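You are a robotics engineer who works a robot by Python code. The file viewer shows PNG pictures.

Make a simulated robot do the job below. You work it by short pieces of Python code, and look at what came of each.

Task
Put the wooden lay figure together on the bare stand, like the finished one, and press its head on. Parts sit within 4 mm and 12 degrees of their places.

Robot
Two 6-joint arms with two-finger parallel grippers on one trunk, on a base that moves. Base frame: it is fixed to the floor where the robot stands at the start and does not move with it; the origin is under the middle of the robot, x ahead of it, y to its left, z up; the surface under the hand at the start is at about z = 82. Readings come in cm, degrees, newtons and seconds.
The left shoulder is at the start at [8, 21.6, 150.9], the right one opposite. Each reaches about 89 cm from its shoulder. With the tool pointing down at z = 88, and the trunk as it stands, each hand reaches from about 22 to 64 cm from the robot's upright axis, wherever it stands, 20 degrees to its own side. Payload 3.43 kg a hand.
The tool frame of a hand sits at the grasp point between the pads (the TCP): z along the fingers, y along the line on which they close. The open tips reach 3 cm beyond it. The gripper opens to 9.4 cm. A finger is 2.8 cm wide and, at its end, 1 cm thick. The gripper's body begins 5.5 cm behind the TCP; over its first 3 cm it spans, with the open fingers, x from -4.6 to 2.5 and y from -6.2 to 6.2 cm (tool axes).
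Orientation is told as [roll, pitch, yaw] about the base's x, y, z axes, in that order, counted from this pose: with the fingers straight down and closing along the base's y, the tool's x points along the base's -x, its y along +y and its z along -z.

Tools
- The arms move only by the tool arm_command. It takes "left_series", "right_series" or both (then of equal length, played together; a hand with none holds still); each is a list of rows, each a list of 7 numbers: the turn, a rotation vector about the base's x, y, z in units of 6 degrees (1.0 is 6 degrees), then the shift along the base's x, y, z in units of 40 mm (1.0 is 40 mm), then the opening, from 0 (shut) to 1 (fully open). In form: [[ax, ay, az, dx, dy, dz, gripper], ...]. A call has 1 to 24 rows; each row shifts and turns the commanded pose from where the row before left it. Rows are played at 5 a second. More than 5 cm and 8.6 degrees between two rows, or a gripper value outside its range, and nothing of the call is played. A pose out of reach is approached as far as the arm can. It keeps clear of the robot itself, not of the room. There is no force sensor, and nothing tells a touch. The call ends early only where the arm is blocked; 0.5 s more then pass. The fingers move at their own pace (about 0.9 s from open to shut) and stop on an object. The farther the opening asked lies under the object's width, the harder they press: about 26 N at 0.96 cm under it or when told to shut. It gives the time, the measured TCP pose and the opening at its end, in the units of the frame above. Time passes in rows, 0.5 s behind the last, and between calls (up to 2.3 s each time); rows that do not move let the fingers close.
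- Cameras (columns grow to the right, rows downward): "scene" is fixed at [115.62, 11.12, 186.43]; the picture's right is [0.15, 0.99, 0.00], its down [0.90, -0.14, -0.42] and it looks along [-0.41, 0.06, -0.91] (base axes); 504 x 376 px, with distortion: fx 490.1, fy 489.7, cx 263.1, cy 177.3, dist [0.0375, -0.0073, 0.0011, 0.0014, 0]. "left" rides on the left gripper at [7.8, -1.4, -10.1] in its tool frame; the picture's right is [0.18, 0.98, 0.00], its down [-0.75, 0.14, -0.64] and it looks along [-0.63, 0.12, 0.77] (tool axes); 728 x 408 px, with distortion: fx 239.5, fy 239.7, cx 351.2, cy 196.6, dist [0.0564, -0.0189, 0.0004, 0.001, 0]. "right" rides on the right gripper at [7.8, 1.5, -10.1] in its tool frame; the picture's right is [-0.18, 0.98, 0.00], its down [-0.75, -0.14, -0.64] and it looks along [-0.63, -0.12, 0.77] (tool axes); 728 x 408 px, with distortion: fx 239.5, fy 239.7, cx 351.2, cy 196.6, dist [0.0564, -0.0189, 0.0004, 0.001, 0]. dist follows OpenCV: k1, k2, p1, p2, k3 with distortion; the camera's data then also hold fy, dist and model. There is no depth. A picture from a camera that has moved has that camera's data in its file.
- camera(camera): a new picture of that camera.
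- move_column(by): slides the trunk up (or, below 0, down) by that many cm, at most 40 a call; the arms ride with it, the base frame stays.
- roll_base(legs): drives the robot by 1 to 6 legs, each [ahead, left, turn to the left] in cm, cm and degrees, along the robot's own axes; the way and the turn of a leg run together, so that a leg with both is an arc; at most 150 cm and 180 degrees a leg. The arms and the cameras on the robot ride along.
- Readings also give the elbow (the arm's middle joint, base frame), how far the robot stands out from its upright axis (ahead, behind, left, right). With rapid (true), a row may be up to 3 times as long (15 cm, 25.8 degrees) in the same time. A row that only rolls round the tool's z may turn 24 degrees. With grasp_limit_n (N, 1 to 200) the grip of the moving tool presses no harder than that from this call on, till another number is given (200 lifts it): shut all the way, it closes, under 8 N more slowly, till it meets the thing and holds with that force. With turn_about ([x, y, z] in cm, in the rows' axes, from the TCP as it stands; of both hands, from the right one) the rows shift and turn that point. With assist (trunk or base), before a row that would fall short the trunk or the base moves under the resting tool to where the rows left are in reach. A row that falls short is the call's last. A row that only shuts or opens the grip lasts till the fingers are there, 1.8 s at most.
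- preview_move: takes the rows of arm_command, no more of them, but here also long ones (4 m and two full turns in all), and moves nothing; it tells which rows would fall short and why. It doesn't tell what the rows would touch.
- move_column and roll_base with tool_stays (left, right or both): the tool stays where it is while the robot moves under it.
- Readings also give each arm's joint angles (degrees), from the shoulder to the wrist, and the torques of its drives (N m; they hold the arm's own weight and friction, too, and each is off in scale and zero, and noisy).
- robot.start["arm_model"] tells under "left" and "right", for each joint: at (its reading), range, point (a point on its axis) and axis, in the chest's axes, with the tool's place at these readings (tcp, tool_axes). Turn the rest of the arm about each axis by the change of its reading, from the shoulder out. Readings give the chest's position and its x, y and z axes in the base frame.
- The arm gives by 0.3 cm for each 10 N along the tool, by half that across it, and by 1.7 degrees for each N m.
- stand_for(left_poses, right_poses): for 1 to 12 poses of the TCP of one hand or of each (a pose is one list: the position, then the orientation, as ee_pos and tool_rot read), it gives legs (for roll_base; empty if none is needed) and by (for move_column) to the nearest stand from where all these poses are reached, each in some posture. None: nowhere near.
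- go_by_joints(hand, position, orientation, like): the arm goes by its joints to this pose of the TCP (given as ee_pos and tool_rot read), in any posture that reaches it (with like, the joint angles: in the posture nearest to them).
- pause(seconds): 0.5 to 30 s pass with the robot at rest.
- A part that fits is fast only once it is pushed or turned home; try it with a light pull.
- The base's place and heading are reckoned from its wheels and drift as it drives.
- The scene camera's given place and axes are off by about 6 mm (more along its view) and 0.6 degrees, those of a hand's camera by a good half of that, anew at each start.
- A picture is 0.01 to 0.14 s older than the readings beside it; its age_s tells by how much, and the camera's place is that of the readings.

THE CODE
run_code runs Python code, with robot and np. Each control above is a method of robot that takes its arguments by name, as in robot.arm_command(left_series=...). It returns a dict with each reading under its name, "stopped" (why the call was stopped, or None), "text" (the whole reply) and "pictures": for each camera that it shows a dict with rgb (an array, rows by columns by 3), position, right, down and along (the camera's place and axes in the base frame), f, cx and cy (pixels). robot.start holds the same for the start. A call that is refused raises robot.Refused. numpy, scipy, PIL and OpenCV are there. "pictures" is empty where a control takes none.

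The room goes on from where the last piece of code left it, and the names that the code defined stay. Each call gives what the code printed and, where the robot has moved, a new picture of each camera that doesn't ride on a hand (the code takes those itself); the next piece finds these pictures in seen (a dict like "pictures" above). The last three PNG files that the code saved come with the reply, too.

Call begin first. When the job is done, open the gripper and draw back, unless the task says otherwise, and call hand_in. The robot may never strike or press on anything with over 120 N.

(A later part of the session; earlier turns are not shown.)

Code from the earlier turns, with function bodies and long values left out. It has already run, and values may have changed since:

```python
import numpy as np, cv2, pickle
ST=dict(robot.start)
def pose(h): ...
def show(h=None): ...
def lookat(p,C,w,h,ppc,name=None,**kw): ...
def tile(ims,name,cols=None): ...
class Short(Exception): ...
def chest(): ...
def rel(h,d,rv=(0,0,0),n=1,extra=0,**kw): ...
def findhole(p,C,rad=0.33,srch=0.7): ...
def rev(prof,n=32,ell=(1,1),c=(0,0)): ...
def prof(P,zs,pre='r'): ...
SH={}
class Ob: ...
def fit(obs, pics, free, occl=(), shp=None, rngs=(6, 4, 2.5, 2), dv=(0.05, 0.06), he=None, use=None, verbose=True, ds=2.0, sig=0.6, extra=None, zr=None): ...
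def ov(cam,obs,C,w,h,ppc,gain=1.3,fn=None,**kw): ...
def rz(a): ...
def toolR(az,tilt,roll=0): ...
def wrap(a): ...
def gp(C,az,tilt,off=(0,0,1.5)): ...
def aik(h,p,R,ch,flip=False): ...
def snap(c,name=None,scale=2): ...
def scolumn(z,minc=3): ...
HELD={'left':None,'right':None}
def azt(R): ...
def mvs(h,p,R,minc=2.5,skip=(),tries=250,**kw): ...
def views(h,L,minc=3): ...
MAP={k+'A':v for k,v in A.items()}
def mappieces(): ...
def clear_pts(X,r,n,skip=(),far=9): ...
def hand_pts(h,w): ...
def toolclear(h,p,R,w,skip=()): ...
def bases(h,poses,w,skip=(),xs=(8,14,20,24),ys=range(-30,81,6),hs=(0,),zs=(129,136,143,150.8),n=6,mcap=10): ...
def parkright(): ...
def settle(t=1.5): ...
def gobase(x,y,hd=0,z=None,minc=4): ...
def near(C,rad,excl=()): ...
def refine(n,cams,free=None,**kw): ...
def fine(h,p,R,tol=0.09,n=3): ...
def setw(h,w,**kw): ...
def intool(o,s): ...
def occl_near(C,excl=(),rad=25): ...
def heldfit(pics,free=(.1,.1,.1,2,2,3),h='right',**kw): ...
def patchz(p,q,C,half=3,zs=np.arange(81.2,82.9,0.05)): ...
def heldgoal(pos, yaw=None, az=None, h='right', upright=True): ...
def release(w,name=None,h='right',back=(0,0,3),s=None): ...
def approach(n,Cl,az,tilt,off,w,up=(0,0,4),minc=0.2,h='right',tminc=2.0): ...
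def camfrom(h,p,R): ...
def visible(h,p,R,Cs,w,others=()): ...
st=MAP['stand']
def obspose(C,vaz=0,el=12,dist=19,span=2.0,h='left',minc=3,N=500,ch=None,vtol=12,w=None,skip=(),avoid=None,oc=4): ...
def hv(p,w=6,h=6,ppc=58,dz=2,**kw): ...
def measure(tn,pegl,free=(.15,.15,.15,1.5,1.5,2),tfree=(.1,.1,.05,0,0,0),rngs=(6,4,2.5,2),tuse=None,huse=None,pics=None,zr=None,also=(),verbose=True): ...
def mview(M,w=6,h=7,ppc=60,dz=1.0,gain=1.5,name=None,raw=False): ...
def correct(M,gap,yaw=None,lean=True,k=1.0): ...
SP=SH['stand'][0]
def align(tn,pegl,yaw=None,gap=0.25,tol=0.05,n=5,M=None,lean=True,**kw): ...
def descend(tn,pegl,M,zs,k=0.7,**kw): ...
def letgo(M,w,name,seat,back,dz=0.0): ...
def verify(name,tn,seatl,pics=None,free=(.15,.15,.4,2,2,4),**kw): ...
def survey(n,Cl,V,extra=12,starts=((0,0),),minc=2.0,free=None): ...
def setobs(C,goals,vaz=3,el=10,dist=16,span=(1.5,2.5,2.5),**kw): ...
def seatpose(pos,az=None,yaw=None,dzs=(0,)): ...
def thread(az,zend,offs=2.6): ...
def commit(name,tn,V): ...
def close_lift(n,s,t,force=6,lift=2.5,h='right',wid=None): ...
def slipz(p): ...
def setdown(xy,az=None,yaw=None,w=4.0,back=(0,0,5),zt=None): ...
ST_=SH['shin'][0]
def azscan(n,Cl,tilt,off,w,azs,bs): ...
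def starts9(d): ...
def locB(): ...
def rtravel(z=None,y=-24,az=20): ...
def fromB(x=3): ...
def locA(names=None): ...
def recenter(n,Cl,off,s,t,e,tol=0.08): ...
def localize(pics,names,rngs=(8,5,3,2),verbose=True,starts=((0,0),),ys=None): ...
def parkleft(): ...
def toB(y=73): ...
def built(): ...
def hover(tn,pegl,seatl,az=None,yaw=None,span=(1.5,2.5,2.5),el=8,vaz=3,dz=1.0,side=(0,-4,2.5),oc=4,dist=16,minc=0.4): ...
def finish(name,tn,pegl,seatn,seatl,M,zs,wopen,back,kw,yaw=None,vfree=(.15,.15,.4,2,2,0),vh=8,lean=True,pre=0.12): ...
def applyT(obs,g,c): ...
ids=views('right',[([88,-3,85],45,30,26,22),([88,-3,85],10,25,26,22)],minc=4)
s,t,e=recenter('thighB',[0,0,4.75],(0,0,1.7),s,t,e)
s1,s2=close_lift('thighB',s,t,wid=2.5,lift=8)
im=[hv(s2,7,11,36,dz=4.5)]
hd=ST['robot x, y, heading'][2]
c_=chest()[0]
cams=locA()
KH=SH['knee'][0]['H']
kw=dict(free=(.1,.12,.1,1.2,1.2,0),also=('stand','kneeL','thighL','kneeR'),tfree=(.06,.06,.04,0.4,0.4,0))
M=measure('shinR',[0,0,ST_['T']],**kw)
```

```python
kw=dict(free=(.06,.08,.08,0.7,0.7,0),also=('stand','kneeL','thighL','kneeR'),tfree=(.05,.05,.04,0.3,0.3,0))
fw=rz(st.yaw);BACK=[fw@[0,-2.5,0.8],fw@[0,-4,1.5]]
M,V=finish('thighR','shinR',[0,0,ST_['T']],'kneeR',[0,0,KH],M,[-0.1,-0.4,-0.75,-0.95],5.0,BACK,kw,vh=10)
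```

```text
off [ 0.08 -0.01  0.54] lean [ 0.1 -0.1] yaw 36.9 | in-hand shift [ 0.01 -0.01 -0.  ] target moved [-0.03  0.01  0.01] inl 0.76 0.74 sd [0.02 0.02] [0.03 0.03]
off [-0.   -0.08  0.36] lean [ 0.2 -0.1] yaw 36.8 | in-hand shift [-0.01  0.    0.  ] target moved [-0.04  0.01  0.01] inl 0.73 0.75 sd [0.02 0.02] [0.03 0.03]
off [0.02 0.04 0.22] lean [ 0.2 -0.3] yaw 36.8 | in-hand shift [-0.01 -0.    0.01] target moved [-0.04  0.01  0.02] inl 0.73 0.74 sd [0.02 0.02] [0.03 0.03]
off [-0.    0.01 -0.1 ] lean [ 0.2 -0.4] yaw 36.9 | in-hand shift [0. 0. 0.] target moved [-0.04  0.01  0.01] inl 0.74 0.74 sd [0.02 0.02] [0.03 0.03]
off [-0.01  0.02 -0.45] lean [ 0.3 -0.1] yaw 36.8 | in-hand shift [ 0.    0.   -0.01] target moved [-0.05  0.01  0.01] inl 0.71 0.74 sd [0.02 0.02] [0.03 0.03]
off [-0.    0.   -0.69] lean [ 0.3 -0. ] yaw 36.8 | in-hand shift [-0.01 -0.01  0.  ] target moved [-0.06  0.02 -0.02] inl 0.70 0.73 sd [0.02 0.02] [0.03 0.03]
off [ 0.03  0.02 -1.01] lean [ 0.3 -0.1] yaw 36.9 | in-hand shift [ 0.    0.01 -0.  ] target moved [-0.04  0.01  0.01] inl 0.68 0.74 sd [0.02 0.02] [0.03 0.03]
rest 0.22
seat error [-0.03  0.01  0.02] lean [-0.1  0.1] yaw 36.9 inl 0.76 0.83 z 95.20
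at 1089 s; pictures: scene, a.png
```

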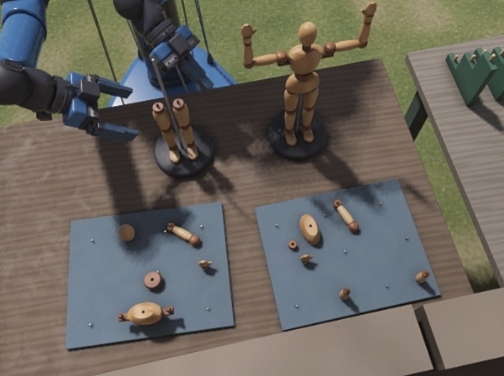

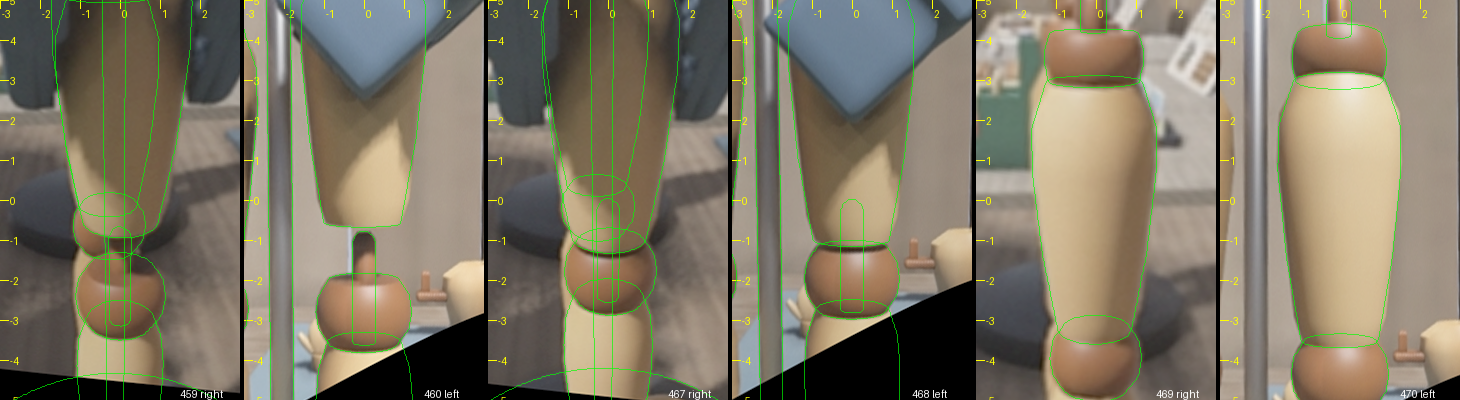

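```python
print(rtravel(),parkleft())
bs=[(23,-12,20,126),(23,-12,20,130),(23,-9,20,130),(23,-12,28,130)]
print(MAP['neckB'],MAP['handB'],MAP['pelvisB'],MAP['stand'])
print('neck');azscan('neckB',[0,0,0.8],42,(0.88,0,2.45),3.0,(60,75,90,105),bs)
print('hand');azscan('handB',[0,0,2.6],45,(0.3,0,2.0),2.6,(85,95),bs)
print('pelvis');azscan('pelvisB',[0,0,1.0],45,(0.85,0,2.3),8.4,(98,),bs)
print('pelvis');azscan('pelvisB',[0,0,1.0],55,(0.85,0,2.3),8.4,(98,),bs)
```

```text
(6.22, 'thighR', 'finger') (6.24, 'thighL', 'body')
neck [86.55 18.3  83.08] yaw -0.5 lean [0. 0.] hand [90.32 20.01 83.08] yaw 6.6 lean [0. 0.] pelvis [83.85 22.53 83.08] yaw 98.3 lean [0. 0.] stand [58.87 -2.92 84.24] yaw 2.6 lean [0. 0.]
neck
60 [(-0.08, 'pelvisB', 'finger'), (0.13, 'trayB', 'finger')] [(45, (-1.43, 'thighR')), (39, (-1.81, 'thighR')), (40, (-2.59, 'thighR')), (38, (-1.71, 'thighR'))]
75 [(0.07, 'pelvisB', 'finger'), (0.13, 'trayB', 'finger')] [(39, (0.14, 'thighR')), (32, (0.05, 'thighR')), (39, (-1.07, 'thighR')), (43, (-0.15, 'thighR'))]
90 [(0.13, 'trayB', 'finger'), (0.47, 'pelvisB', 'finger')] [(28, (1.49, 'thighR')), (20, (2.13, 'thighR')), (28, (0.61, 'thighR')), (34, (1.22, 'thighR'))]
105 [(0.13, 'trayB', 'finger'), (0.78, 'handB', 'finger')] [(9, (3.04, 'thighR')), '-', (8, (2.85, 'thighR')), (18, (2.62, 'thighR'))]
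hand
85 [(0.87, 'neckB', 'finger'), (1.2, 'trayB', 'finger')] [(17, (2.11, 'thighR')), (5, (3.88, 'thighR')), (16, (1.52, 'thighR')), (24, (1.88, 'thighR'))]
95 [(0.96, 'neckB', 'finger'), (1.2, 'trayB', 'finger')] ['-', '-', '-', (11, (3.53, 'thighR'))]
pelvis
98 [(0.1, 'handB', 'finger'), (0.2, 'trayB', 'finger')] [(19, (0.13, 'thighR')), (7, (1.35, 'thighR')), (19, (-0.59, 'thighR')), (26, (-0.05, 'thighR'))]
pelvis
98 [(-0.09, 'handB', 'finger'), (0.23, 'trayB', 'finger')] [(19, (1.02, 'thighR')), (5, (2.14, 'thighR')), (17, (0.18, 'thighR')), (24, (0.83, 'thighR'))]
at 1101 s; pictures: scene
```

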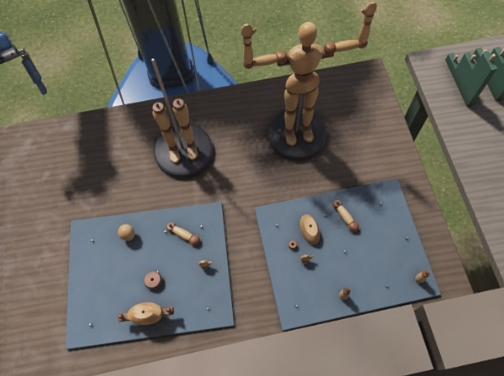

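```python
T_=[('pelvisB',[0,0,1.0],8.3,45,(0.85,0,2.3),5.0),('pelvisB',[0,0,1.0],8.3,38,(0.85,0,2.3),5.0),('neckB',[0,0,.8],10,42,(0.88,0,2.45),3.0),('neckB',[0,0,.8],-10,42,(0.88,0,2.45),3.0),('neckB',[0,0,.8],0,15,(0.7,0,2.45),3.0),('handB',[0,0,2.6],96,10,(0.3,0,2.0),2.6),('handB',[0,0,2.6],-84,10,(0.3,0,2.0),2.6),('handB',[0,0,2.6],96,25,(0.3,0,2.0),2.6)]
for n,Cl,az,tl,off,w in T_:
    o=MAP[n];g1=gp(o.at(Cl),az,tl,off);print(n,az,tl,toolclear('right',*g1,w,skip=(n,'trayB','table'))[:2])
    for r_ in bases('right',[g1,(g1[0]+[0,0,5],g1[1])],w,xs=(8,12,16,20,24),ys=range(8,44,3),zs=(116,120,124,128),n=2,mcap=8): print('  ',r_)
```

```text
pelvisB 8.3 45 [(0.42, 'neckB', 'finger'), (3.31, 'handB', 'finger')]
   (12.3, 33, (2.27, 'fig', 'fore'), (20, 8, 0, 120))
   (12.3, 21, (2.27, 'fig', 'fore'), (24, 11, 0, 124))
pelvisB 8.3 38 [(0.38, 'neckB', 'finger'), (3.15, 'handB', 'finger')]
   (13.6, 37, (2.86, 'fig', 'fore'), (16, 8, 0, 124))
   (13.6, 32, (2.86, 'fig', 'fore'), (16, 8, 0, 120))
neckB 10 42 [(0.07, 'pelvisB', 'finger'), (1.45, 'handB', 'finger')]
   (17.6, 25, (4.88, 'thighL', 'elbow'), (20, 23, 0, 128))
   (17.5, 38, (4.77, 'fig', 'fore'), (8, 20, 0, 120))
neckB -10 42 [(-0.33, 'pelvisB', 'finger'), (0.84, 'handB', 'finger')]
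   (14.3, 27, (3.26, 'shinL', 'elbow'), (24, 14, 0, 124))
   (14.2, 28, (3.17, 'thighL', 'elbow'), (16, 8, 0, 116))
neckB 0 15 [(0.35, 'pelvisB', 'finger'), (0.87, 'handB', 'finger')]
   (15.9, 17, (4.03, 'fig', 'elbow'), (12, 20, 0, 116))
   (15.7, 10, (3.93, 'fig', 'elbow'), (20, 23, 0, 124))
handB 96 10 [(0.86, 'neckB', 'finger'), (1.24, 'pelvisB', 'finger')]
   (11.1, 10, (1.65, 'fig', 'upper'), (24, 20, 0, 128))
   (11.1, 9, (1.66, 'thighL', 'upper'), (20, 20, 0, 120))
handB -84 10 [(0.88, 'neckB', 'finger'), (1.74, 'pelvisB', 'finger')]
   (7.0, 5, (0.89, 'fig', 'upper'), (24, 14, 0, 120))
   (5.7, 7, (-0.43, 'fig', 'upper'), (24, 17, 0, 124))
handB 96 25 [(0.89, 'neckB', 'finger'), (1.28, 'pelvisB', 'finger')]
   (11.1, 11, (1.65, 'fig', 'upper'), (20, 26, 0, 124))
   (10.4, 9, (1.31, 'thighL', 'upper'), (24, 26, 0, 128))
at 1101 s; pictures: none, as the robot has not moved
```

```python
T_=[('pelvisB',[0,0,1.0],-81.7,45,(0.85,0,2.3),7.9),('neckB',[0,0,.8],-70,45,(0.88,0,2.45),3.0),('handB',[0,0,2.6],-84,45,(0.3,0,2.0),2.6),('farm1',[0,0,1.6],-45,45,(0.3,0,2.0),3.2),('farm2',[0,0,1.6],-20,30,(0.3,0,2.0),3.2),('uarmB',[3,0,1],21,5,(0,0,2.3),3.4),('uarmB',[3,0,1],-159,5,(0,0,2.3),3.4),('uarmB',[3,0,1],-159,20,(0.5,0,2.3),3.4)]
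for n,Cl,az,tl,off,w in T_:
    o=MAP[n];g1=gp(o.at(Cl),az,tl,off);print(n,az,tl,toolclear('right',*g1,w,skip=(n,'table'))[:3])
    for r_ in bases('right',[g1,(g1[0]+[0,0,5],g1[1])],w,xs=(5,),ys=range(48,72,3),zs=(116,120,124,128,134),hs=(70,),n=2,mcap=12): print('  ',r_)
```

```text
pelvisB -81.7 45 [(0.2, 'trayB', 'finger'), (0.91, 'handB', 'finger'), (2.43, 'neckB', 'finger')]
   (23.9, 26, (7.93, 'fig', 'elbow'), (5, 48, 70, 128))
   (23.9, 23, (8.79, 'fig', 'elbow'), (5, 51, 70, 128))
neckB -70 45 [(0.13, 'trayB', 'finger'), (0.24, 'pelvisB', 'finger'), (0.82, 'handB', 'finger')]
   (23.9, 18, (6.01, 'fig', 'elbow'), (5, 51, 70, 124))
   (23.9, 18, (5.98, 'fig', 'elbow'), (5, 51, 70, 128))
handB -84 45 [(1.01, 'neckB', 'finger'), (1.2, 'trayB', 'finger'), (1.22, 'pelvisB', 'finger')]
   (23.9, 24, (6.25, 'fig', 'upper'), (5, 48, 70, 120))
   (23.9, 23, (8.47, 'table', 'elbow'), (5, 51, 70, 116))
farm1 -45 45 [(0.2, 'trayB', 'finger'), (5.35, 'uarmB', 'cam'), (5.59, 'pelvisB', 'body')]
   (23.9, 27, (7.99, 'fig', 'upper'), (5, 48, 70, 120))
   (23.9, 27, (6.51, 'table', 'upper'), (5, 48, 70, 116))
farm2 -20 30 [(0.26, 'trayB', 'finger'), (9.26, 'fence', 'finger')]
   (23.9, 31, (9.71, 'fig', 'upper'), (5, 51, 70, 124))
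   (23.9, 31, (8.35, 'fig', 'upper'), (5, 48, 70, 124))
uarmB 21 5 [(0.2, 'trayB', 'finger'), (3.81, 'pelvisB', 'finger'), (8.65, 'handB', 'body')]
   (15.3, 8, (3.64, 'fig', 'elbow'), (5, 57, 70, 128))
   (15.0, 5, (5.06, 'fig', 'elbow'), (5, 60, 70, 124))
uarmB -159 5 [(0.2, 'trayB', 'finger'), (3.89, 'pelvisB', 'finger'), (8.12, 'handB', 'body')]
   (16.1, 5, (5.32, 'fig', 'elbow'), (5, 66, 70, 120))
   (16.0, 7, (4.34, 'fig', 'elbow'), (5, 63, 70, 124))
uarmB -159 20 [(0.09, 'trayB', 'finger'), (3.85, 'pelvisB', 'finger'), (7.46, 'handB', 'body')]
at 1101 s; pictures: none, as the robot has not moved
```

```python
def rside(hd=70,z=104,az=0):
    # right arm out to the side so that it points along +x once the base has turned to hd
    c,Ac=chest();h0=ST['robot x, y, heading'][2];tl=azt(pose('right')[1])[1] if HELD['right'] else 42;R=toolR(az+h0-hd,tl)
    for dx,dz in((62,0),(66,0),(70,0),(66,-4),(70,-4),(74,-6)):
        p=c+rz(h0-hd)@[dx,0,0];p[2]=z+dz
        if aik('right',p,R,(c,Ac))[1]>3: return mvs('right',p,R,minc=2.5)
    raise Short('no side pose')
def toB2(y=52,x=4.5):
    gobase(-24,-10);gobase(-24,y,0,140);rside();c_=chest()[0];gobase(c_[0],c_[1],70);gobase(-14,y,70)
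    ids=[]
    for p_,R_ in(([49,49,104],toolR(-45,42)),([46,41,101],toolR(-30,42))):
        mvs('right',p_,R_,minc=4);ids.append(snap('right')['id'])
    cams=localize(ids,['fig'],starts=starts9(0.8));rside();gobase(x,y,70);return cams
cams=toB2()
show();print(ST['stands out'])
tile([ov(c_,[MAP['fig']],MAP['fig'].at([0,0,14]),26,30,14) for c_ in cams],'a')
```

```text
{'left': (26.42, 'table', 'upper'), 'right': (18.89, 'table', 'finger')}
base [-24.54, -9.53, -0.6] [-24.97, -9.76, 140.01]
{'left': (50.47, 'table', 'upper'), 'right': (21.52, 'table', 'finger')}
base [-24.34, 52.02, -0.2] [-24.38, 52.04, 140.29]
{'left': (50.79, 'table', 'upper'), 'right': (8.87, 'green', 'finger')}
base [-24.69, 52.08, 68.8] [-24.48, 52.32, 140.23]
{'left': (72.44, 'table', 'upper'), 'right': (9.02, 'green', 'finger')}
base [-13.8, 52.51, 70.2] [-13.6, 52.37, 140.12]
Traceback (most recent call last):
  File "code110", line 15, in <module>
    cams=toB2()
  File "code110", line 13, in toB2
    mvs('right',p_,R_,minc=4);ids.append(snap('right')['id'])
    ~~~^^^^^^^^^^^^^^^^^^^^^^
  File "code35", line 48, in mvs
    if m<-1: raise Short('goal out of reach %s %s'%(q,m))
             ^^^^^^^^^^^^^^^^^^^^^^^^^^^^^^^^^^^^^^^^^^^^
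Short: goal out of reach [ 80.59 -12.23   0.   131.42 -13.15 -79.16  17.28] -2.7554028663443795
at 1128 s; pictures: scene
```

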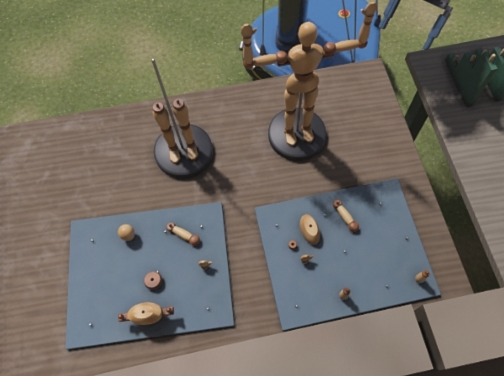

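```python
def locB2():
    ids=[]
    for p_,R_ in(([50,49,104],toolR(-45,42)),([57,50,99],toolR(-65,35))):
        mvs('right',p_,R_,minc=4);ids.append(snap('right')['id'])
    return localize(ids,['fig','stand','shinL','thighL','kneeL','chestA'] if 'chestA' in MAP else ['fig','stand','shinL','thighL','kneeL'],starts=starts9(0.8),ys=1.0)
def toB2(y=52,x=4.5):
    gobase(-24,-10);gobase(-24,y,0,140);rside();c_=chest()[0];gobase(c_[0],c_[1],70);gobase(-14,y,70)
    cams=locB2();rside();gobase(x,y,70);return cams
cams=locB2();rside();gobase(4.5,52,70)
show();print(ST['stands out'])
tile([ov(c_,[MAP['fig']],MAP['fig'].at([0,0,14]),26,30,14) for c_ in cams],'a')
```

```text
Traceback (most recent call last):
  File "code111", line 10, in <module>
    cams=locB2();rside();gobase(4.5,52,70)
  File "code111", line 5, in locB2
    mvs('right',p_,R_,minc=4);ids.append(snap('right')['id'])
    ~~~^^^^^^^^^^^^^^^^^^^^^^
  File "code35", line 50, in mvs
    if cg[0]<minc: raise Short('goal clearance %s'%(cg,))
                   ^^^^^^^^^^^^^^^^^^^^^^^^^^^^^^^^^^^^^^
Short: goal clearance (2.7, 'green', 'cam')
at 1129 s; pictures: scene
```

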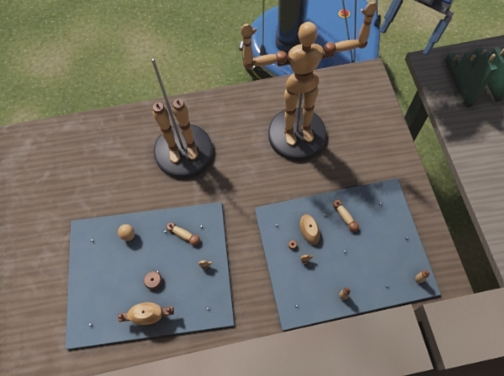

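```python
def locB2():
    ids=[]
    for p_,R_ in(([50,49,104],toolR(-45,42)),([56,47,105],toolR(-60,35))):
        mvs('right',p_,R_,minc=3.5);ids.append(snap('right')['id'])
    return localize(ids,['fig','stand','shinL','thighL','kneeL'],starts=starts9(0.8),ys=1.0)
cams=locB2();rside();gobase(4.5,52,70)
show();print(ST['stands out'])
tile([ov(c_,[MAP['fig']],MAP['fig'].at([0,0,14]),26,30,14) for c_ in cams],'a')
```

```text
drift [-0.73 -1.35 -0.05] yaw -0.93 inl 0.81
{'left': (56.44, 'table', 'upper'), 'right': (7.4, 'green', 'finger')}
base [4.24, 52.26, 70.3] [3.52, 51.91, 140.13]
left [-57.93, 80.85, 112.06] [-0.2, -45.4, 162.1] w 0.0 q [92.7, 7.9, 0.0, 131.5, 0.7, -94.1, -0.4] elb [-21.78, 69.27, 104.49]
right [70.13, 51.98, 104.1] [-0.1, -42.0, 0.2] w 9.38 q [70.0, -3.4, 0.0, 129.1, 0.0, -83.7, -0.1] elb [28.47, 52.1, 104.0]
base [4.16, 52.24, 70.2] chest [4.04, 51.8, 140.26] t 1137.4
[30.5, 40.2, 71.4, 66.9]
at 1137 s; pictures: scene, a.png
```

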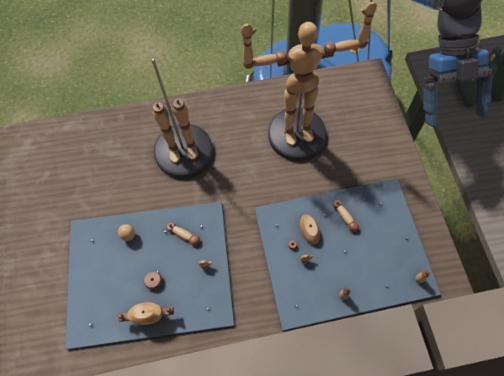

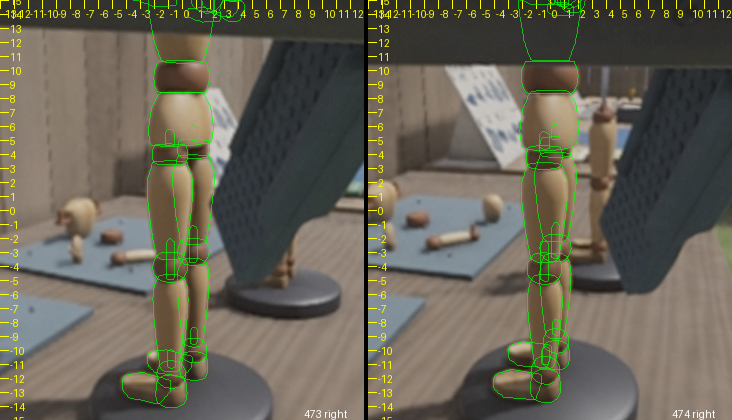

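```python
print(mvs('right',[80,46,111],toolR(-30,42),minc=4));scolumn(125);settle(1)
o=MAP['pelvisB'];C=o.at([0,0,2]);Ch=MAP['handB'].at([0,0,2])
idsP=views('right',[(C,-82,45,24,22),(C,-40,35,24,22),(C,-105,30,24,22),(C,-60,12,24,22),(Ch,-84,40,21,22),(Ch,-45,45,21,22)],minc=2.5)
cams=localize(idsP,['pelvisB','neckB','handB','uarmB','farm1'],starts=starts9(0.5)[:5])
refine('pelvisB',cams,free=[.2,.2,0.02,0,0,3],shp={'pelvis':list(SH['pelvis'][0])});refine('handB',cams);refine('neckB',cams,free=[.2,.2,0.02,0,0,0],shp={'neck':['r0','H']})
tile([ov(c_,[o],C,10,8,45) for c_ in cams],'a',3)
tile([lookat(c_,Ch,5,5,70,gain=1.3) for c_ in cams],'b',3)
```

```text
(8.65, 'green', 'upper')
475 (3.97, 'table', 'upper')
skip [83.42 20.78 85.08] -40 35 [76.34 24.78 94.35] goal clearance (2.32, 'fig', 'fore')
476 (4.9, 'uarmB', 'finger')
skip [83.42 20.78 85.08] -60 12 [80.27 23.27 96.73] goal clearance (2.38, 'fig', 'elbow')
477 (2.6, 'pelvisB', 'finger')
478 (2.72, 'pelvisB', 'finger')
drift [ 0.08  0.07 -0.  ] yaw 0.10 inl 0.74
pelvisB pelvis [83.5  20.88 83.09] yaw 98.0 lean [0. 0.] sd [0.   0.01 0.01 0.   0.   0.22] n 503 inl 0.85
pelvis {'r0': 3.26, 'r1': 3.49, 'r2': 3.12, 'r3': 2.31, 'H': 3.4, 'e': 0.55}
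   moved [-0.01  0.04  0.01]
handB hand [89.91 18.29 83.11] yaw 4.8 lean [0. 0.] sd [0.01 0.01 0.01 0.   0.   0.68] n 303 inl 0.75
   moved [-0.03  0.06  0.03]
neckB neck [86.17 16.52 83.08] yaw -1.4 lean [0. 0.] sd [0.01 0.05 0.02 0.   0.   0.  ] n 77 inl 0.97
neck {'r0': 0.82, 'H': 1.44}
   moved [ 0.03 -0.05  0.  ]
at 1151 s; pictures: scene, a.png, b.png
```

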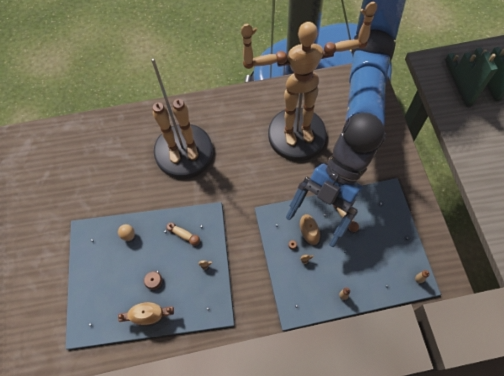

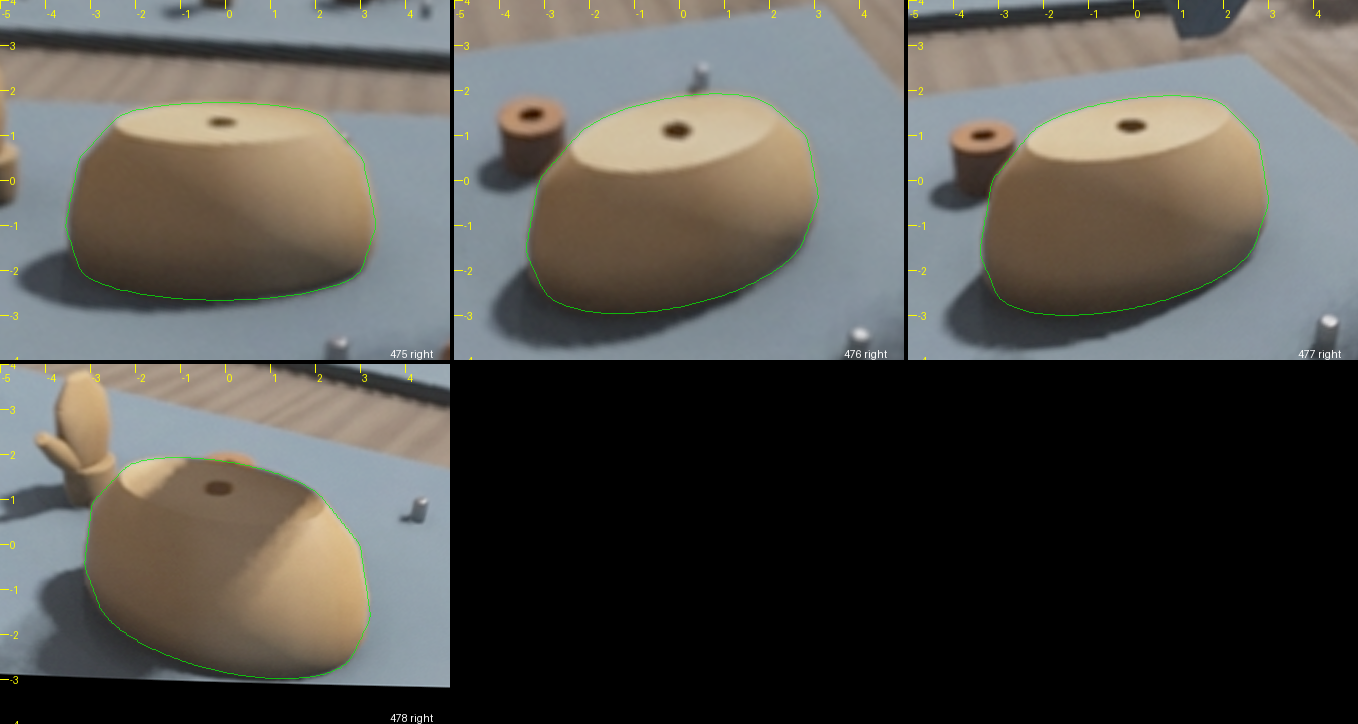

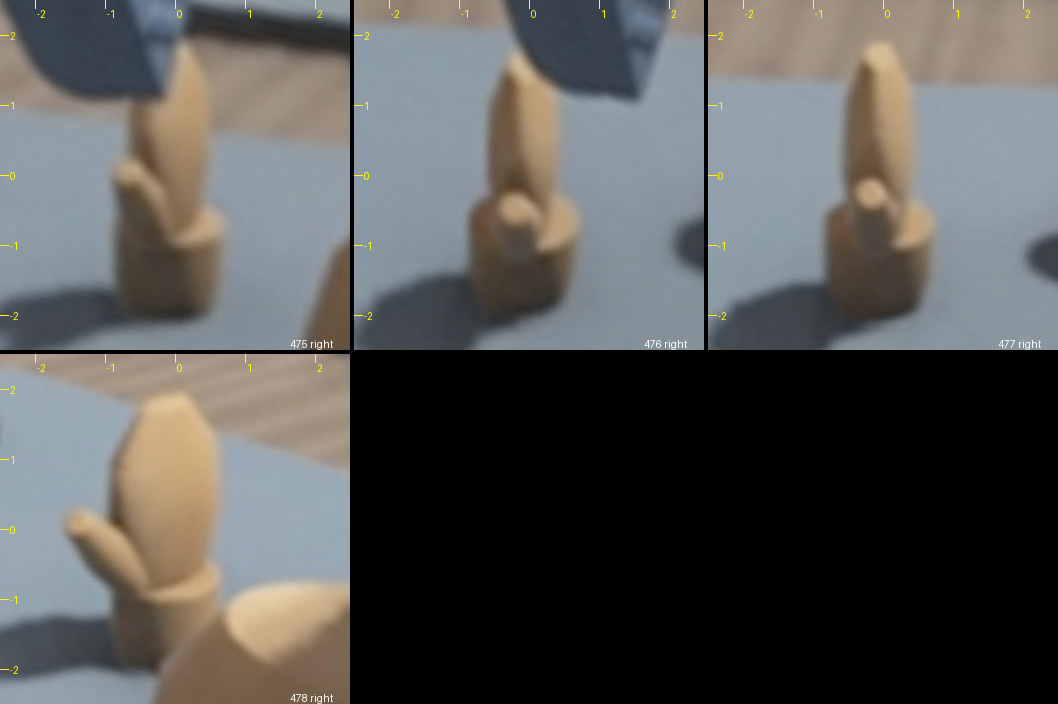

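```python
PO=(0.9,0,2.4)
s,t,e=approach('pelvisB',[0,0,1.15],o.yaw-180,45,PO,7.95,up=rz(-82)@[-2.5,0,4],minc=0.1)
s,t,e=recenter('pelvisB',[0,0,1.15],PO,s,t,e)
tile([ov(s,[t],t.at([0,0,1.5]),13,8,60,gain=1.4)],'a')
```

```text
at grasp [(0.47, 'trayB', 'finger'), (0.5, 'pelvisB', 'finger'), (0.88, 'handB', 'finger')]
pre (2.28, 'pelvisB', 'finger')
down [(0.45, 'trayB', 'finger'), (0.51, 'pelvisB', 'finger'), (0.88, 'handB', 'finger')]
pose err [0.12 0.01 0.01] part in tool - wanted [-0.04  0.11  0.  ] inl 0.69
recentre [-0.08  0.05  0.14]
recentre [ 0.03  0.01 -0.1 ]
at 1160 s; pictures: scene, a.png
```

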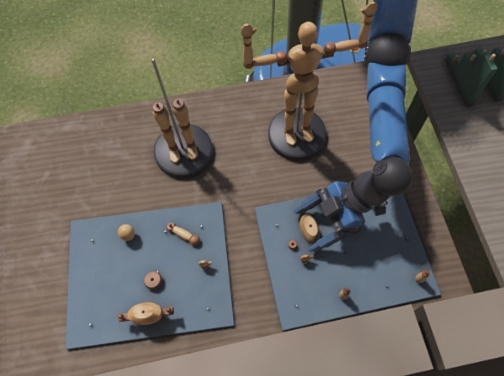

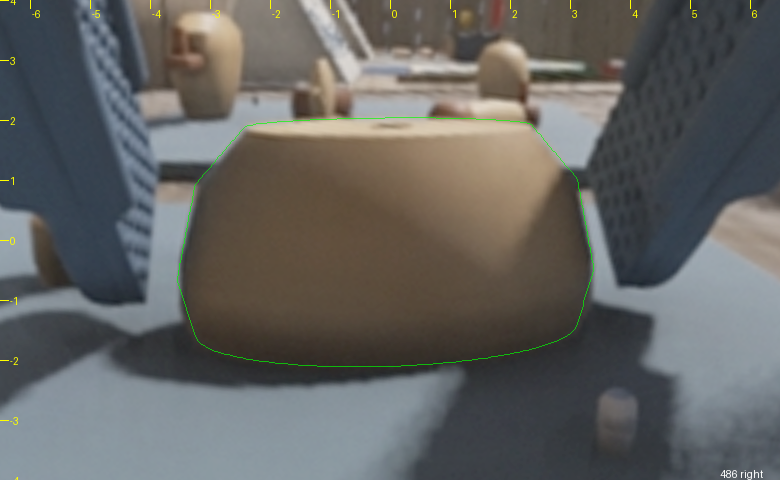

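```python
rel('right',[0,0,-0.2],extra=2);s=snap('right')
t=MAP['pelvisB'].copy();fit({'o':t},[s],{'o':[.08,.08,.08,0,0,1]},occl=occl_near(t.pos,['pelvisB']),dv=(0,0),rngs=(4,2.5,2),ds=1.5);print(s['tR'].T@(t.at([0,0,1.0])-s['tp']))
s1,s2=close_lift('pelvisB',s,t,wid=6.35,lift=5)
heldfit([s2],dv=(0,0),free=(.1,.1,.1,2,2,2))
tile([hv(x,12,7,55,dz=1.5) for x in(s1,s2)],'a')
```

```text
o pelvis [83.43 20.82 82.98] yaw 98.0 lean [0. 0.] sd [0.01 0.05 0.01 0.   0.   0.94] n 65 inl 0.72
[ 0.88 -0.1   2.28]
width 6.91 6.91
held pelvis [83.46 20.83 87.97] yaw 98.2 lean [ 0.3 -4.1] shift [ 0.1   0.01 -0.1 ] sd [0.02 0.05 0.01 0.4  0.3  1.36] inl 0.80
at 1164 s; pictures: scene, a.png
```

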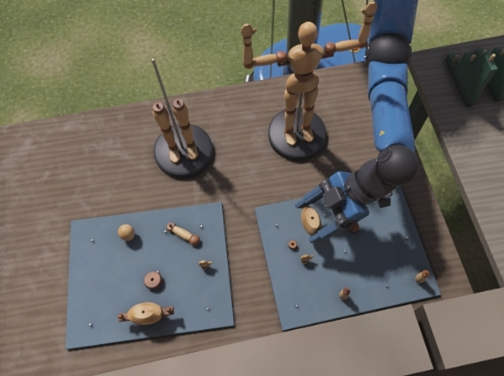

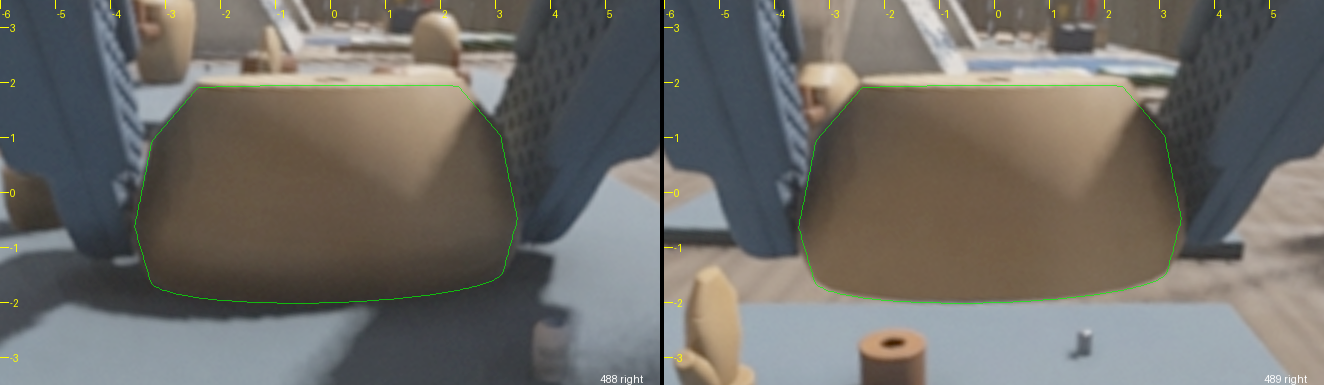

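```python
HELD['right']=intool(t,s);HELD['right'].name='pelvisB';HELD['right'].pos=HELD['right'].pos+s['tR'].T@[0.08,0,0.06]
def fromB2(x=4.5,y=-13):
    R=pose('right')[1];tl=azt(R)[1]
    scolumn(140);rside();yb=ST['robot x, y, heading'][1];gobase(-24,yb,70);c_=chest()[0];gobase(c_[0],c_[1],0);rtravel();gobase(-24,y);gobase(x,y);return locA()
def locA(names=None):
    tl=azt(pose('right')[1])[1] if HELD['right'] else 40;ids=[];z=98 if tl<25 else 101;S0=MAP['stand'].pos*[1,1,0]
    for p_,az in(([-7,-19,z],35),([2,-23,z],75)):
        mvs('right',S0+p_,toolR(az,tl),minc=3.5);ids.append(snap('right')['id'])
    return localize(ids,names or built()+['fig'],starts=starts9(0.8)+[(a*1.6,b*1.6) for a,b in((1,0),(-1,0),(0,1),(0,-1))],ys=1.0)
rel('right',[0,0,6],n=4)
cams=fromB2()
tile([ov(c_,[MAP[n] for n in built()],st.at([0,0,9]),16,22,20) for c_ in cams]+[hv(cams[0],12,7,45,dz=1.5)],'a')
print(st,MAP['trayA'])
```

```text
Traceback (most recent call last):
  File "code116", line 12, in <module>
    cams=fromB2()
  File "code116", line 5, in fromB2
    scolumn(140);rside();yb=ST['robot x, y, heading'][1];gobase(-24,yb,70);c_=chest()[0];gobase(c_[0],c_[1],0);rtravel();gobase(-24,y);gobase(x,y);return locA()
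    ~~~~~~~^^^^^
  File "code29", line 22, in scolumn
    if min(v[0] for v in r.values())<minc: raise Short('column clearance %s'%r)
                                           ^^^^^^^^^^^^^^^^^^^^^^^^^^^^^^^^^^^^
Short: column clearance {'left': (52.94, 'table', 'upper'), 'right': (1.68, 'fig', 'elbow')}
at 1166 s; pictures: scene
```

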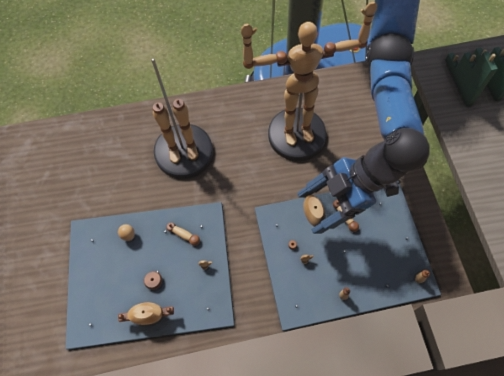

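```python
def fromB2(x=4.5,y=-13):
    tl=azt(pose('right')[1])[1];yb=ST['robot x, y, heading'][1]
    print(mvs('right',[82,yb-4,99],toolR(-25,tl),minc=2.5))
    scolumn(140);rside();gobase(-24,yb,70);c_=chest()[0];gobase(c_[0],c_[1],0);rtravel();gobase(-24,y);gobase(x,y);return locA()
cams=fromB2()
tile([ov(c_,[MAP[n] for n in built()],st.at([0,0,9]),16,22,20) for c_ in cams]+[hv(cams[0],12,7,45,dz=1.5)],'a')
print(st,MAP['trayA'])
```

```text
(4.9, 'table', 'upper')
{'left': (56.68, 'table', 'upper'), 'right': (8.77, 'green', 'finger')}
base [-24.88, 52.35, 70.1] [-24.78, 52.11, 139.9]
{'left': (52.39, 'table', 'upper'), 'right': (8.87, 'green', 'finger')}
base [-24.41, 52.01, 1.6] [-24.75, 51.88, 140.0]
{'left': (51.75, 'table', 'upper'), 'right': (22.64, 'table', 'finger')}
base [-25.67, -11.81, -0.6] [-25.3, -11.45, 139.97]
{'left': (27.37, 'table', 'upper'), 'right': (18.7, 'table', 'held')}
base [5.37, -12.6, -1.0] [4.98, -12.77, 139.99]
drift [ 0.57  1.76 -0.04] yaw 0.73 inl 0.78
stand [58.77 -2.48 84.24] yaw 2.5 lean [0. 0.] tray [ 86.35 -12.54  83.08] yaw -2.1 lean [0. 0.]
at 1204 s; pictures: scene, a.png
```

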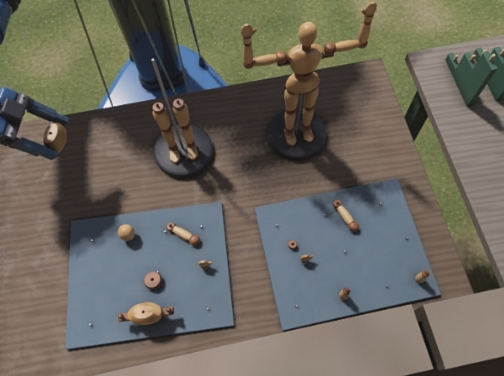

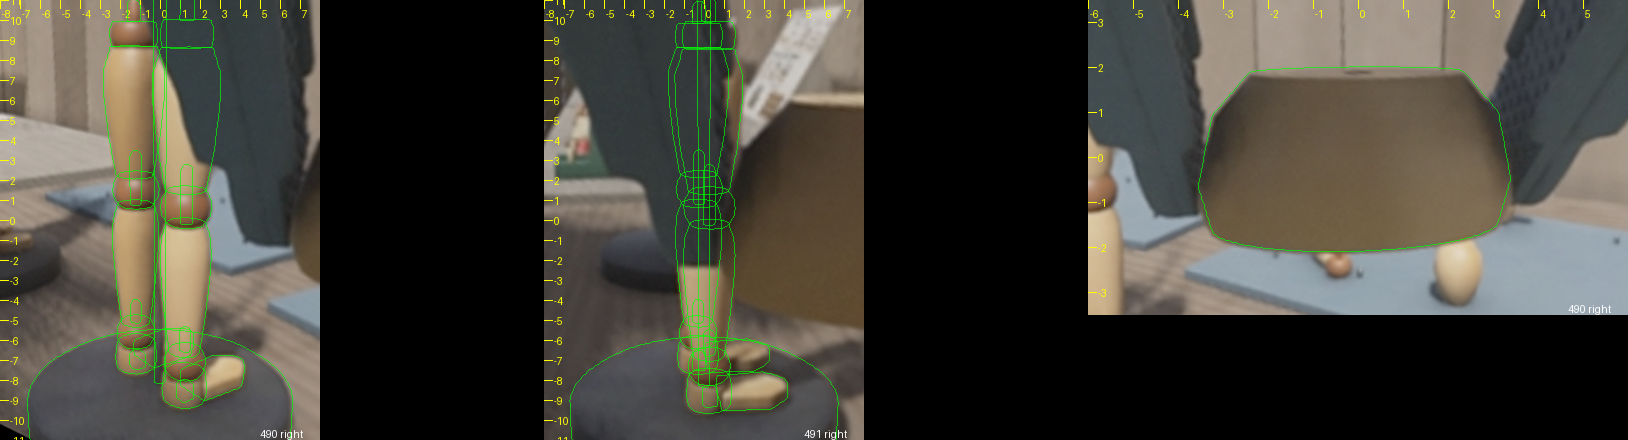

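```python
o=setdown([61,-31],az=-12,w=8.6,back=(-2,0,5))
C=o.at([0,0,1.8]);ids=views('right',[(C,az,tl,22,22) for az,tl in((-10,25),(35,30),(115,22),(78,40))],minc=1.5)
info=fit({'o':o},ids,{'o':[.3,.3,.05,0,0,5]},rngs=(6,4,2),ds=1.5)
azp=wrap(o.yaw+90);azp=azp if 0<azp<180 else wrap(azp+180);print(azp)
PO=(0.85,0,2.3)
s,t,e=approach('pelvisB',[0,0,1.1],azp,45,PO,5.2,up=(0,0,5),minc=0.05)
s,t,e=recenter('pelvisB',[0,0,1.1],PO,s,t,e)
tile([ov(c_,[o],C,9,7,40) for c_ in info['cams']]+[ov(s,[t],t.at([0,0,1.5]),9,7,40,gain=1.4)],'a',3)
```

```text
497 (3.66, 'pelvisB', 'finger')
498 (5.27, 'pelvisB', 'finger')
499 (4.91, 'pelvisB', 'finger')
500 (5.1, 'pelvisB', 'finger')
o pelvis [ 60.93 -30.79  82.08] yaw 167.8 lean [0. 0.] sd [0.03 0.03 0.03 0.   0.   0.22] n 515 inl 0.85
77.82229030140957
at grasp [(0.3, 'table', 'finger'), (0.72, 'pelvisB', 'finger'), (7.3, 'trayA', 'finger')]
pre (3.8, 'pelvisB', 'finger')
down [(0.29, 'table', 'finger'), (0.71, 'pelvisB', 'finger'), (7.3, 'trayA', 'finger')]
pose err [ 0.2  -0.11  0.12] part in tool - wanted [-0.03 -0.14 -0.13] inl 0.81
recentre [ 0.09 -0.03  0.08]
at 1233 s; pictures: scene, a.png
```

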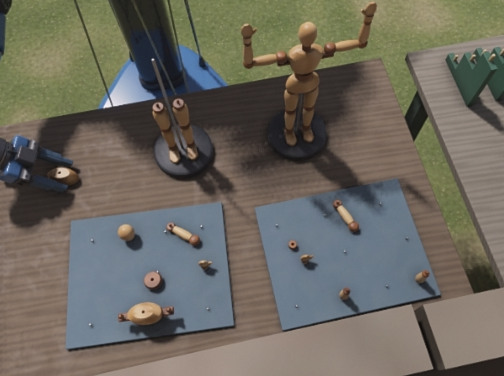

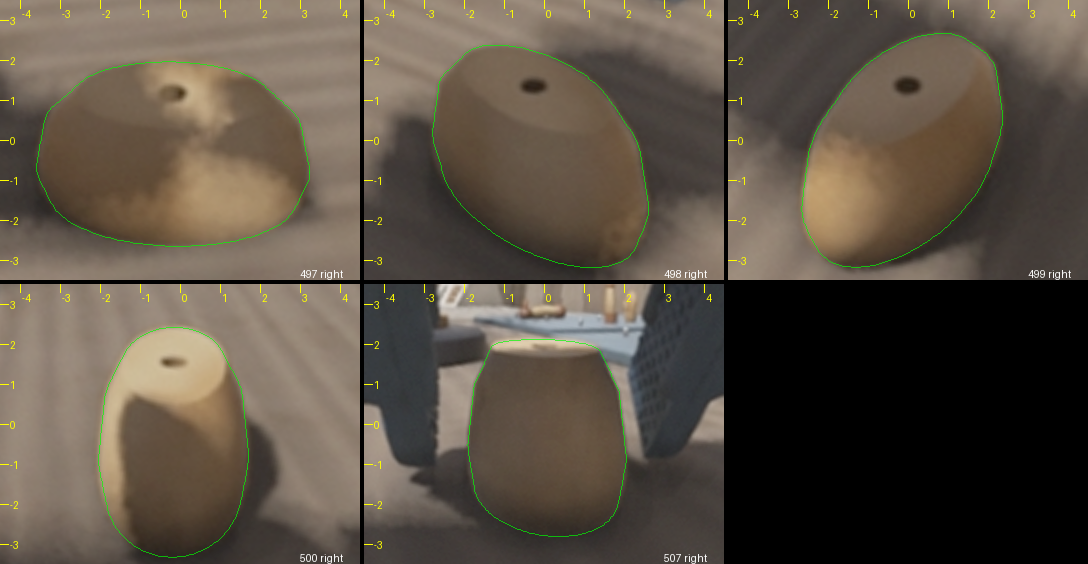

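```python
for c_ in info['cams']:
    f=findhole(c_,o.at([0,0,3.4]),srch=0.5);print(o.R.T@(f[3]-o.pos),round(f[1],2))
s1,s2=close_lift('pelvisB',s,t,wid=3.25,lift=8)
im=[hv(s2,7,7,45,dz=1.5)]
gobase(0,-13,0,150.8)
def yawfor(target,period=180):
    w_=Ob('x',[0,0,0],R=pose('right')[1]@HELD['right'].R).yaw;az=azt(pose('right')[1])[0];want=w_+(target+90-az)
    return target+period*round((want-target)/period)
py=yawfor(st.yaw);print(py)
RT_=[0,0,SP['T']]
hover('stand',RT_,RT_,yaw=py,span=(2,4,2.5),el=0,side=(0,-5,2.5),dz=1.2,dist=17)
kw=dict(free=(.1,.15,.12,1.5,1.5,1.0),tfree=(.08,.08,.1,0,0,0),tuse=[1])
M=measure('stand',RT_,**kw)
tile(im+mview(M,w=9,h=8,ppc=40,dz=1.5,raw=True),'a',3)
```

```text
[-0.04  0.02  3.4 ] 0.39
[-0.02 -0.04  3.4 ] 0.62
[ 0.01 -0.03  3.4 ] 0.67
[ 0.04 -0.02  3.4 ] 0.38
width 3.73 3.75
{'left': (34.02, 'table', 'upper'), 'right': (18.75, 'table', 'held')}
base [-0.28, -12.96, 0.2] [-0.91, -13.32, 150.82]
182.46202427104643
seat clearance [(1.78, 'rod', 'finger')]
observer (-3, -3, 17.0, 8) (6.98, 'fig', 'finger')
(3.48, 'rod', 'held')
drift [-0.01  0.16  0.01] yaw 0.00 inl 0.86
held pelvis [ 58.83  -7.39 119.38] yaw -177.8 lean [0.2 0.9] shift [ 0.01 -0.05 -0.35] sd [0.01 0.03 0.01 0.24 0.27 0.01] inl 0.80
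(1.19, 'rod', 'held')
off [ 0.06 -0.09  1.01] lean [0.1 0.3] yaw -176.5 | in-hand shift [-0.01  0.06 -0.01] target moved [0.06 0.02 0.08] inl 0.82 0.87 sd [0.03 0.04] [0.03 0.03]
at 1254 s; pictures: scene, a.png
```

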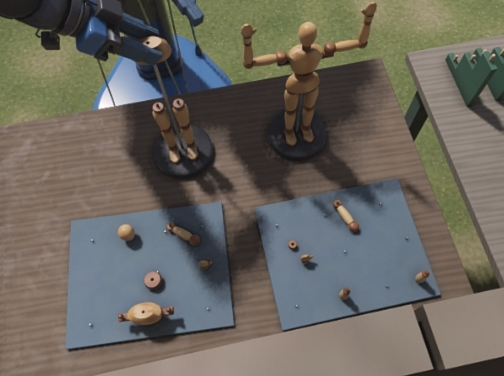

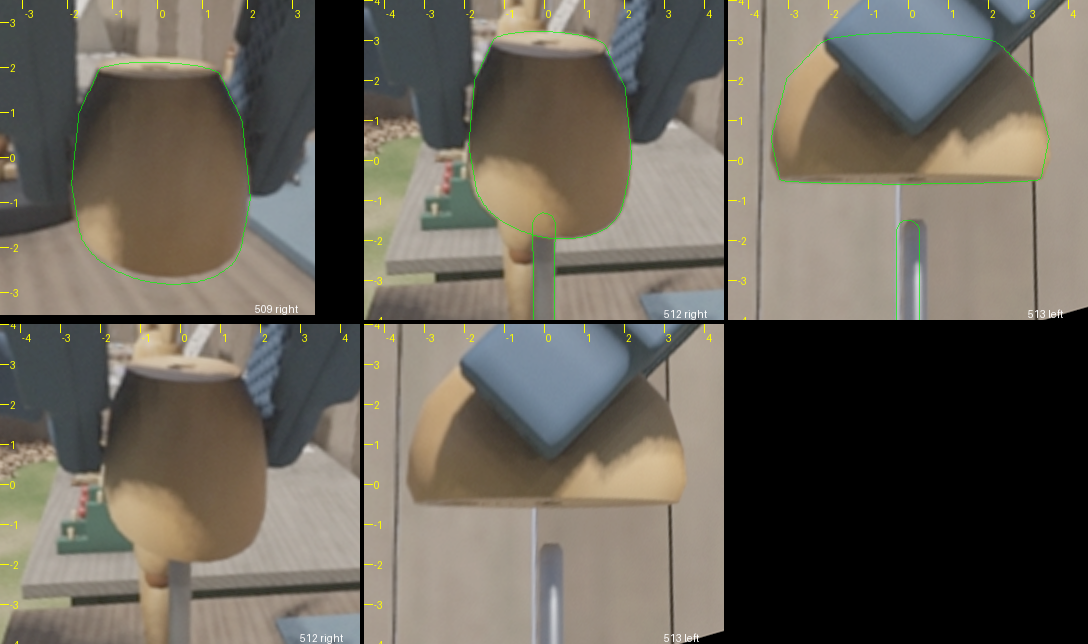

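```python
for o_ in MAP.values(): o_.pos[1]-=0.15
SH['pelvis']=(dict(r0=3.26,r1=3.46,r2=3.42,r3=3.12,r4=2.31,H=3.4,e=.55),lambda P:[(rev(prof(P,[0,0.55,1.3,2.5,P['H']]),48,ell=(P['e'],1)),'L')])
kw=dict(free=(.06,.1,.1,1.0,1.0,0.7),tfree=(.05,.05,.1,0,0,0),tuse=[1],rngs=(3,2,1.5))
M=measure('stand',RT_,**kw)
tile(mview(M,w=9,h=8,ppc=60,dz=0.5),'a')
```

```text
off [0.07 0.09 0.99] lean [0.2 0.3] yaw -176.3 | in-hand shift [-0.01  0.01 -0.  ] target moved [0.04 0.   0.1 ] inl 0.85 0.93 sd [0.03 0.03] [0.03 0.03]
at 1254 s; pictures: a.png
```

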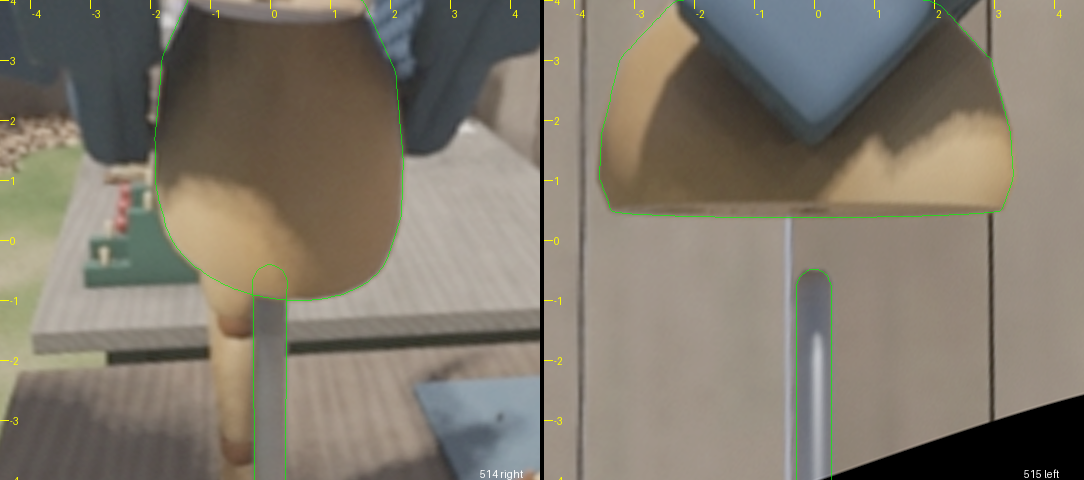

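```python
M=align('stand',RT_,yaw=183.0,M=M,gap=0.25,tol=0.07,n=4,**kw);ims=mview(M,w=9,h=8,ppc=40,dz=0.5)
if np.linalg.norm(M['off'][:2])<0.11:
    M=descend('stand',RT_,M,[-0.1,-0.45,-0.9,-1.6,-2.6,-3.8],**kw);ims+=mview(M,w=9,h=8,ppc=40,dz=-2)
tile(ims,'a',4)
```

```text
off [0.05 0.11 0.25] lean [0.3 0.1] yaw -176.8 | in-hand shift [ 0.01  0.05 -0.01] target moved [-0.01  0.    0.13] inl 0.83 0.96 sd [0.03 0.03] [0.03 0.03]
off [-0.06 -0.    0.21] lean [0.3 0.1] yaw -176.8 | in-hand shift [-0.02 -0.06  0.02] target moved [0.05 0.04 0.14] inl 0.84 0.91 sd [0.03 0.03] [0.03 0.03]
off [ 0.   -0.01  0.  ] lean [0.8 0.6] yaw -176.6 | in-hand shift [-0.02 -0.06  0.01] target moved [ 0.02 -0.02  0.  ] inl 0.90 0.92 sd [0.03 0.03] [0.03 0.03]
off [-0.02 -0.06 -0.47] lean [0.6 0.4] yaw -176.4 | in-hand shift [0.   0.02 0.  ] target moved [0.04 0.   0.  ] inl 0.89 0.95 sd [0.03 0.03] [0.03 0.03]
off [-0.04 -0.02 -0.91] lean [0.6 0.4] yaw -176.3 | in-hand shift [ 0.    0.02 -0.01] target moved [0.04 0.01 0.  ] inl 0.86 0.95 sd [0.03 0.03] [0.03 0.03]
off [-0.    0.04 -1.59] lean [0.8 0.4] yaw -176.3 | in-hand shift [-0.  0.  0.] target moved [ 0.06  0.   -0.  ] inl 0.90 0.81 sd [0.03 0.03] [0.03 0.03]
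off [-0.01  0.   -2.47] lean [0.6 0.3] yaw -176.0 | in-hand shift [-0.    0.01 -0.01] target moved [ 0.03 -0.03  0.  ] inl 0.91 0.93 sd [0.03 0.03] [0.03 0.03]
off [-0.01 -0.06 -3.84] lean [0.7 0.2] yaw -175.8 | in-hand shift [-0.    0.01 -0.  ] target moved [-0.01  0.    0.  ] inl 0.91 0.86 sd [0.03 0.04] [0.03 0.05]
at 1264 s; pictures: scene, a.png
```

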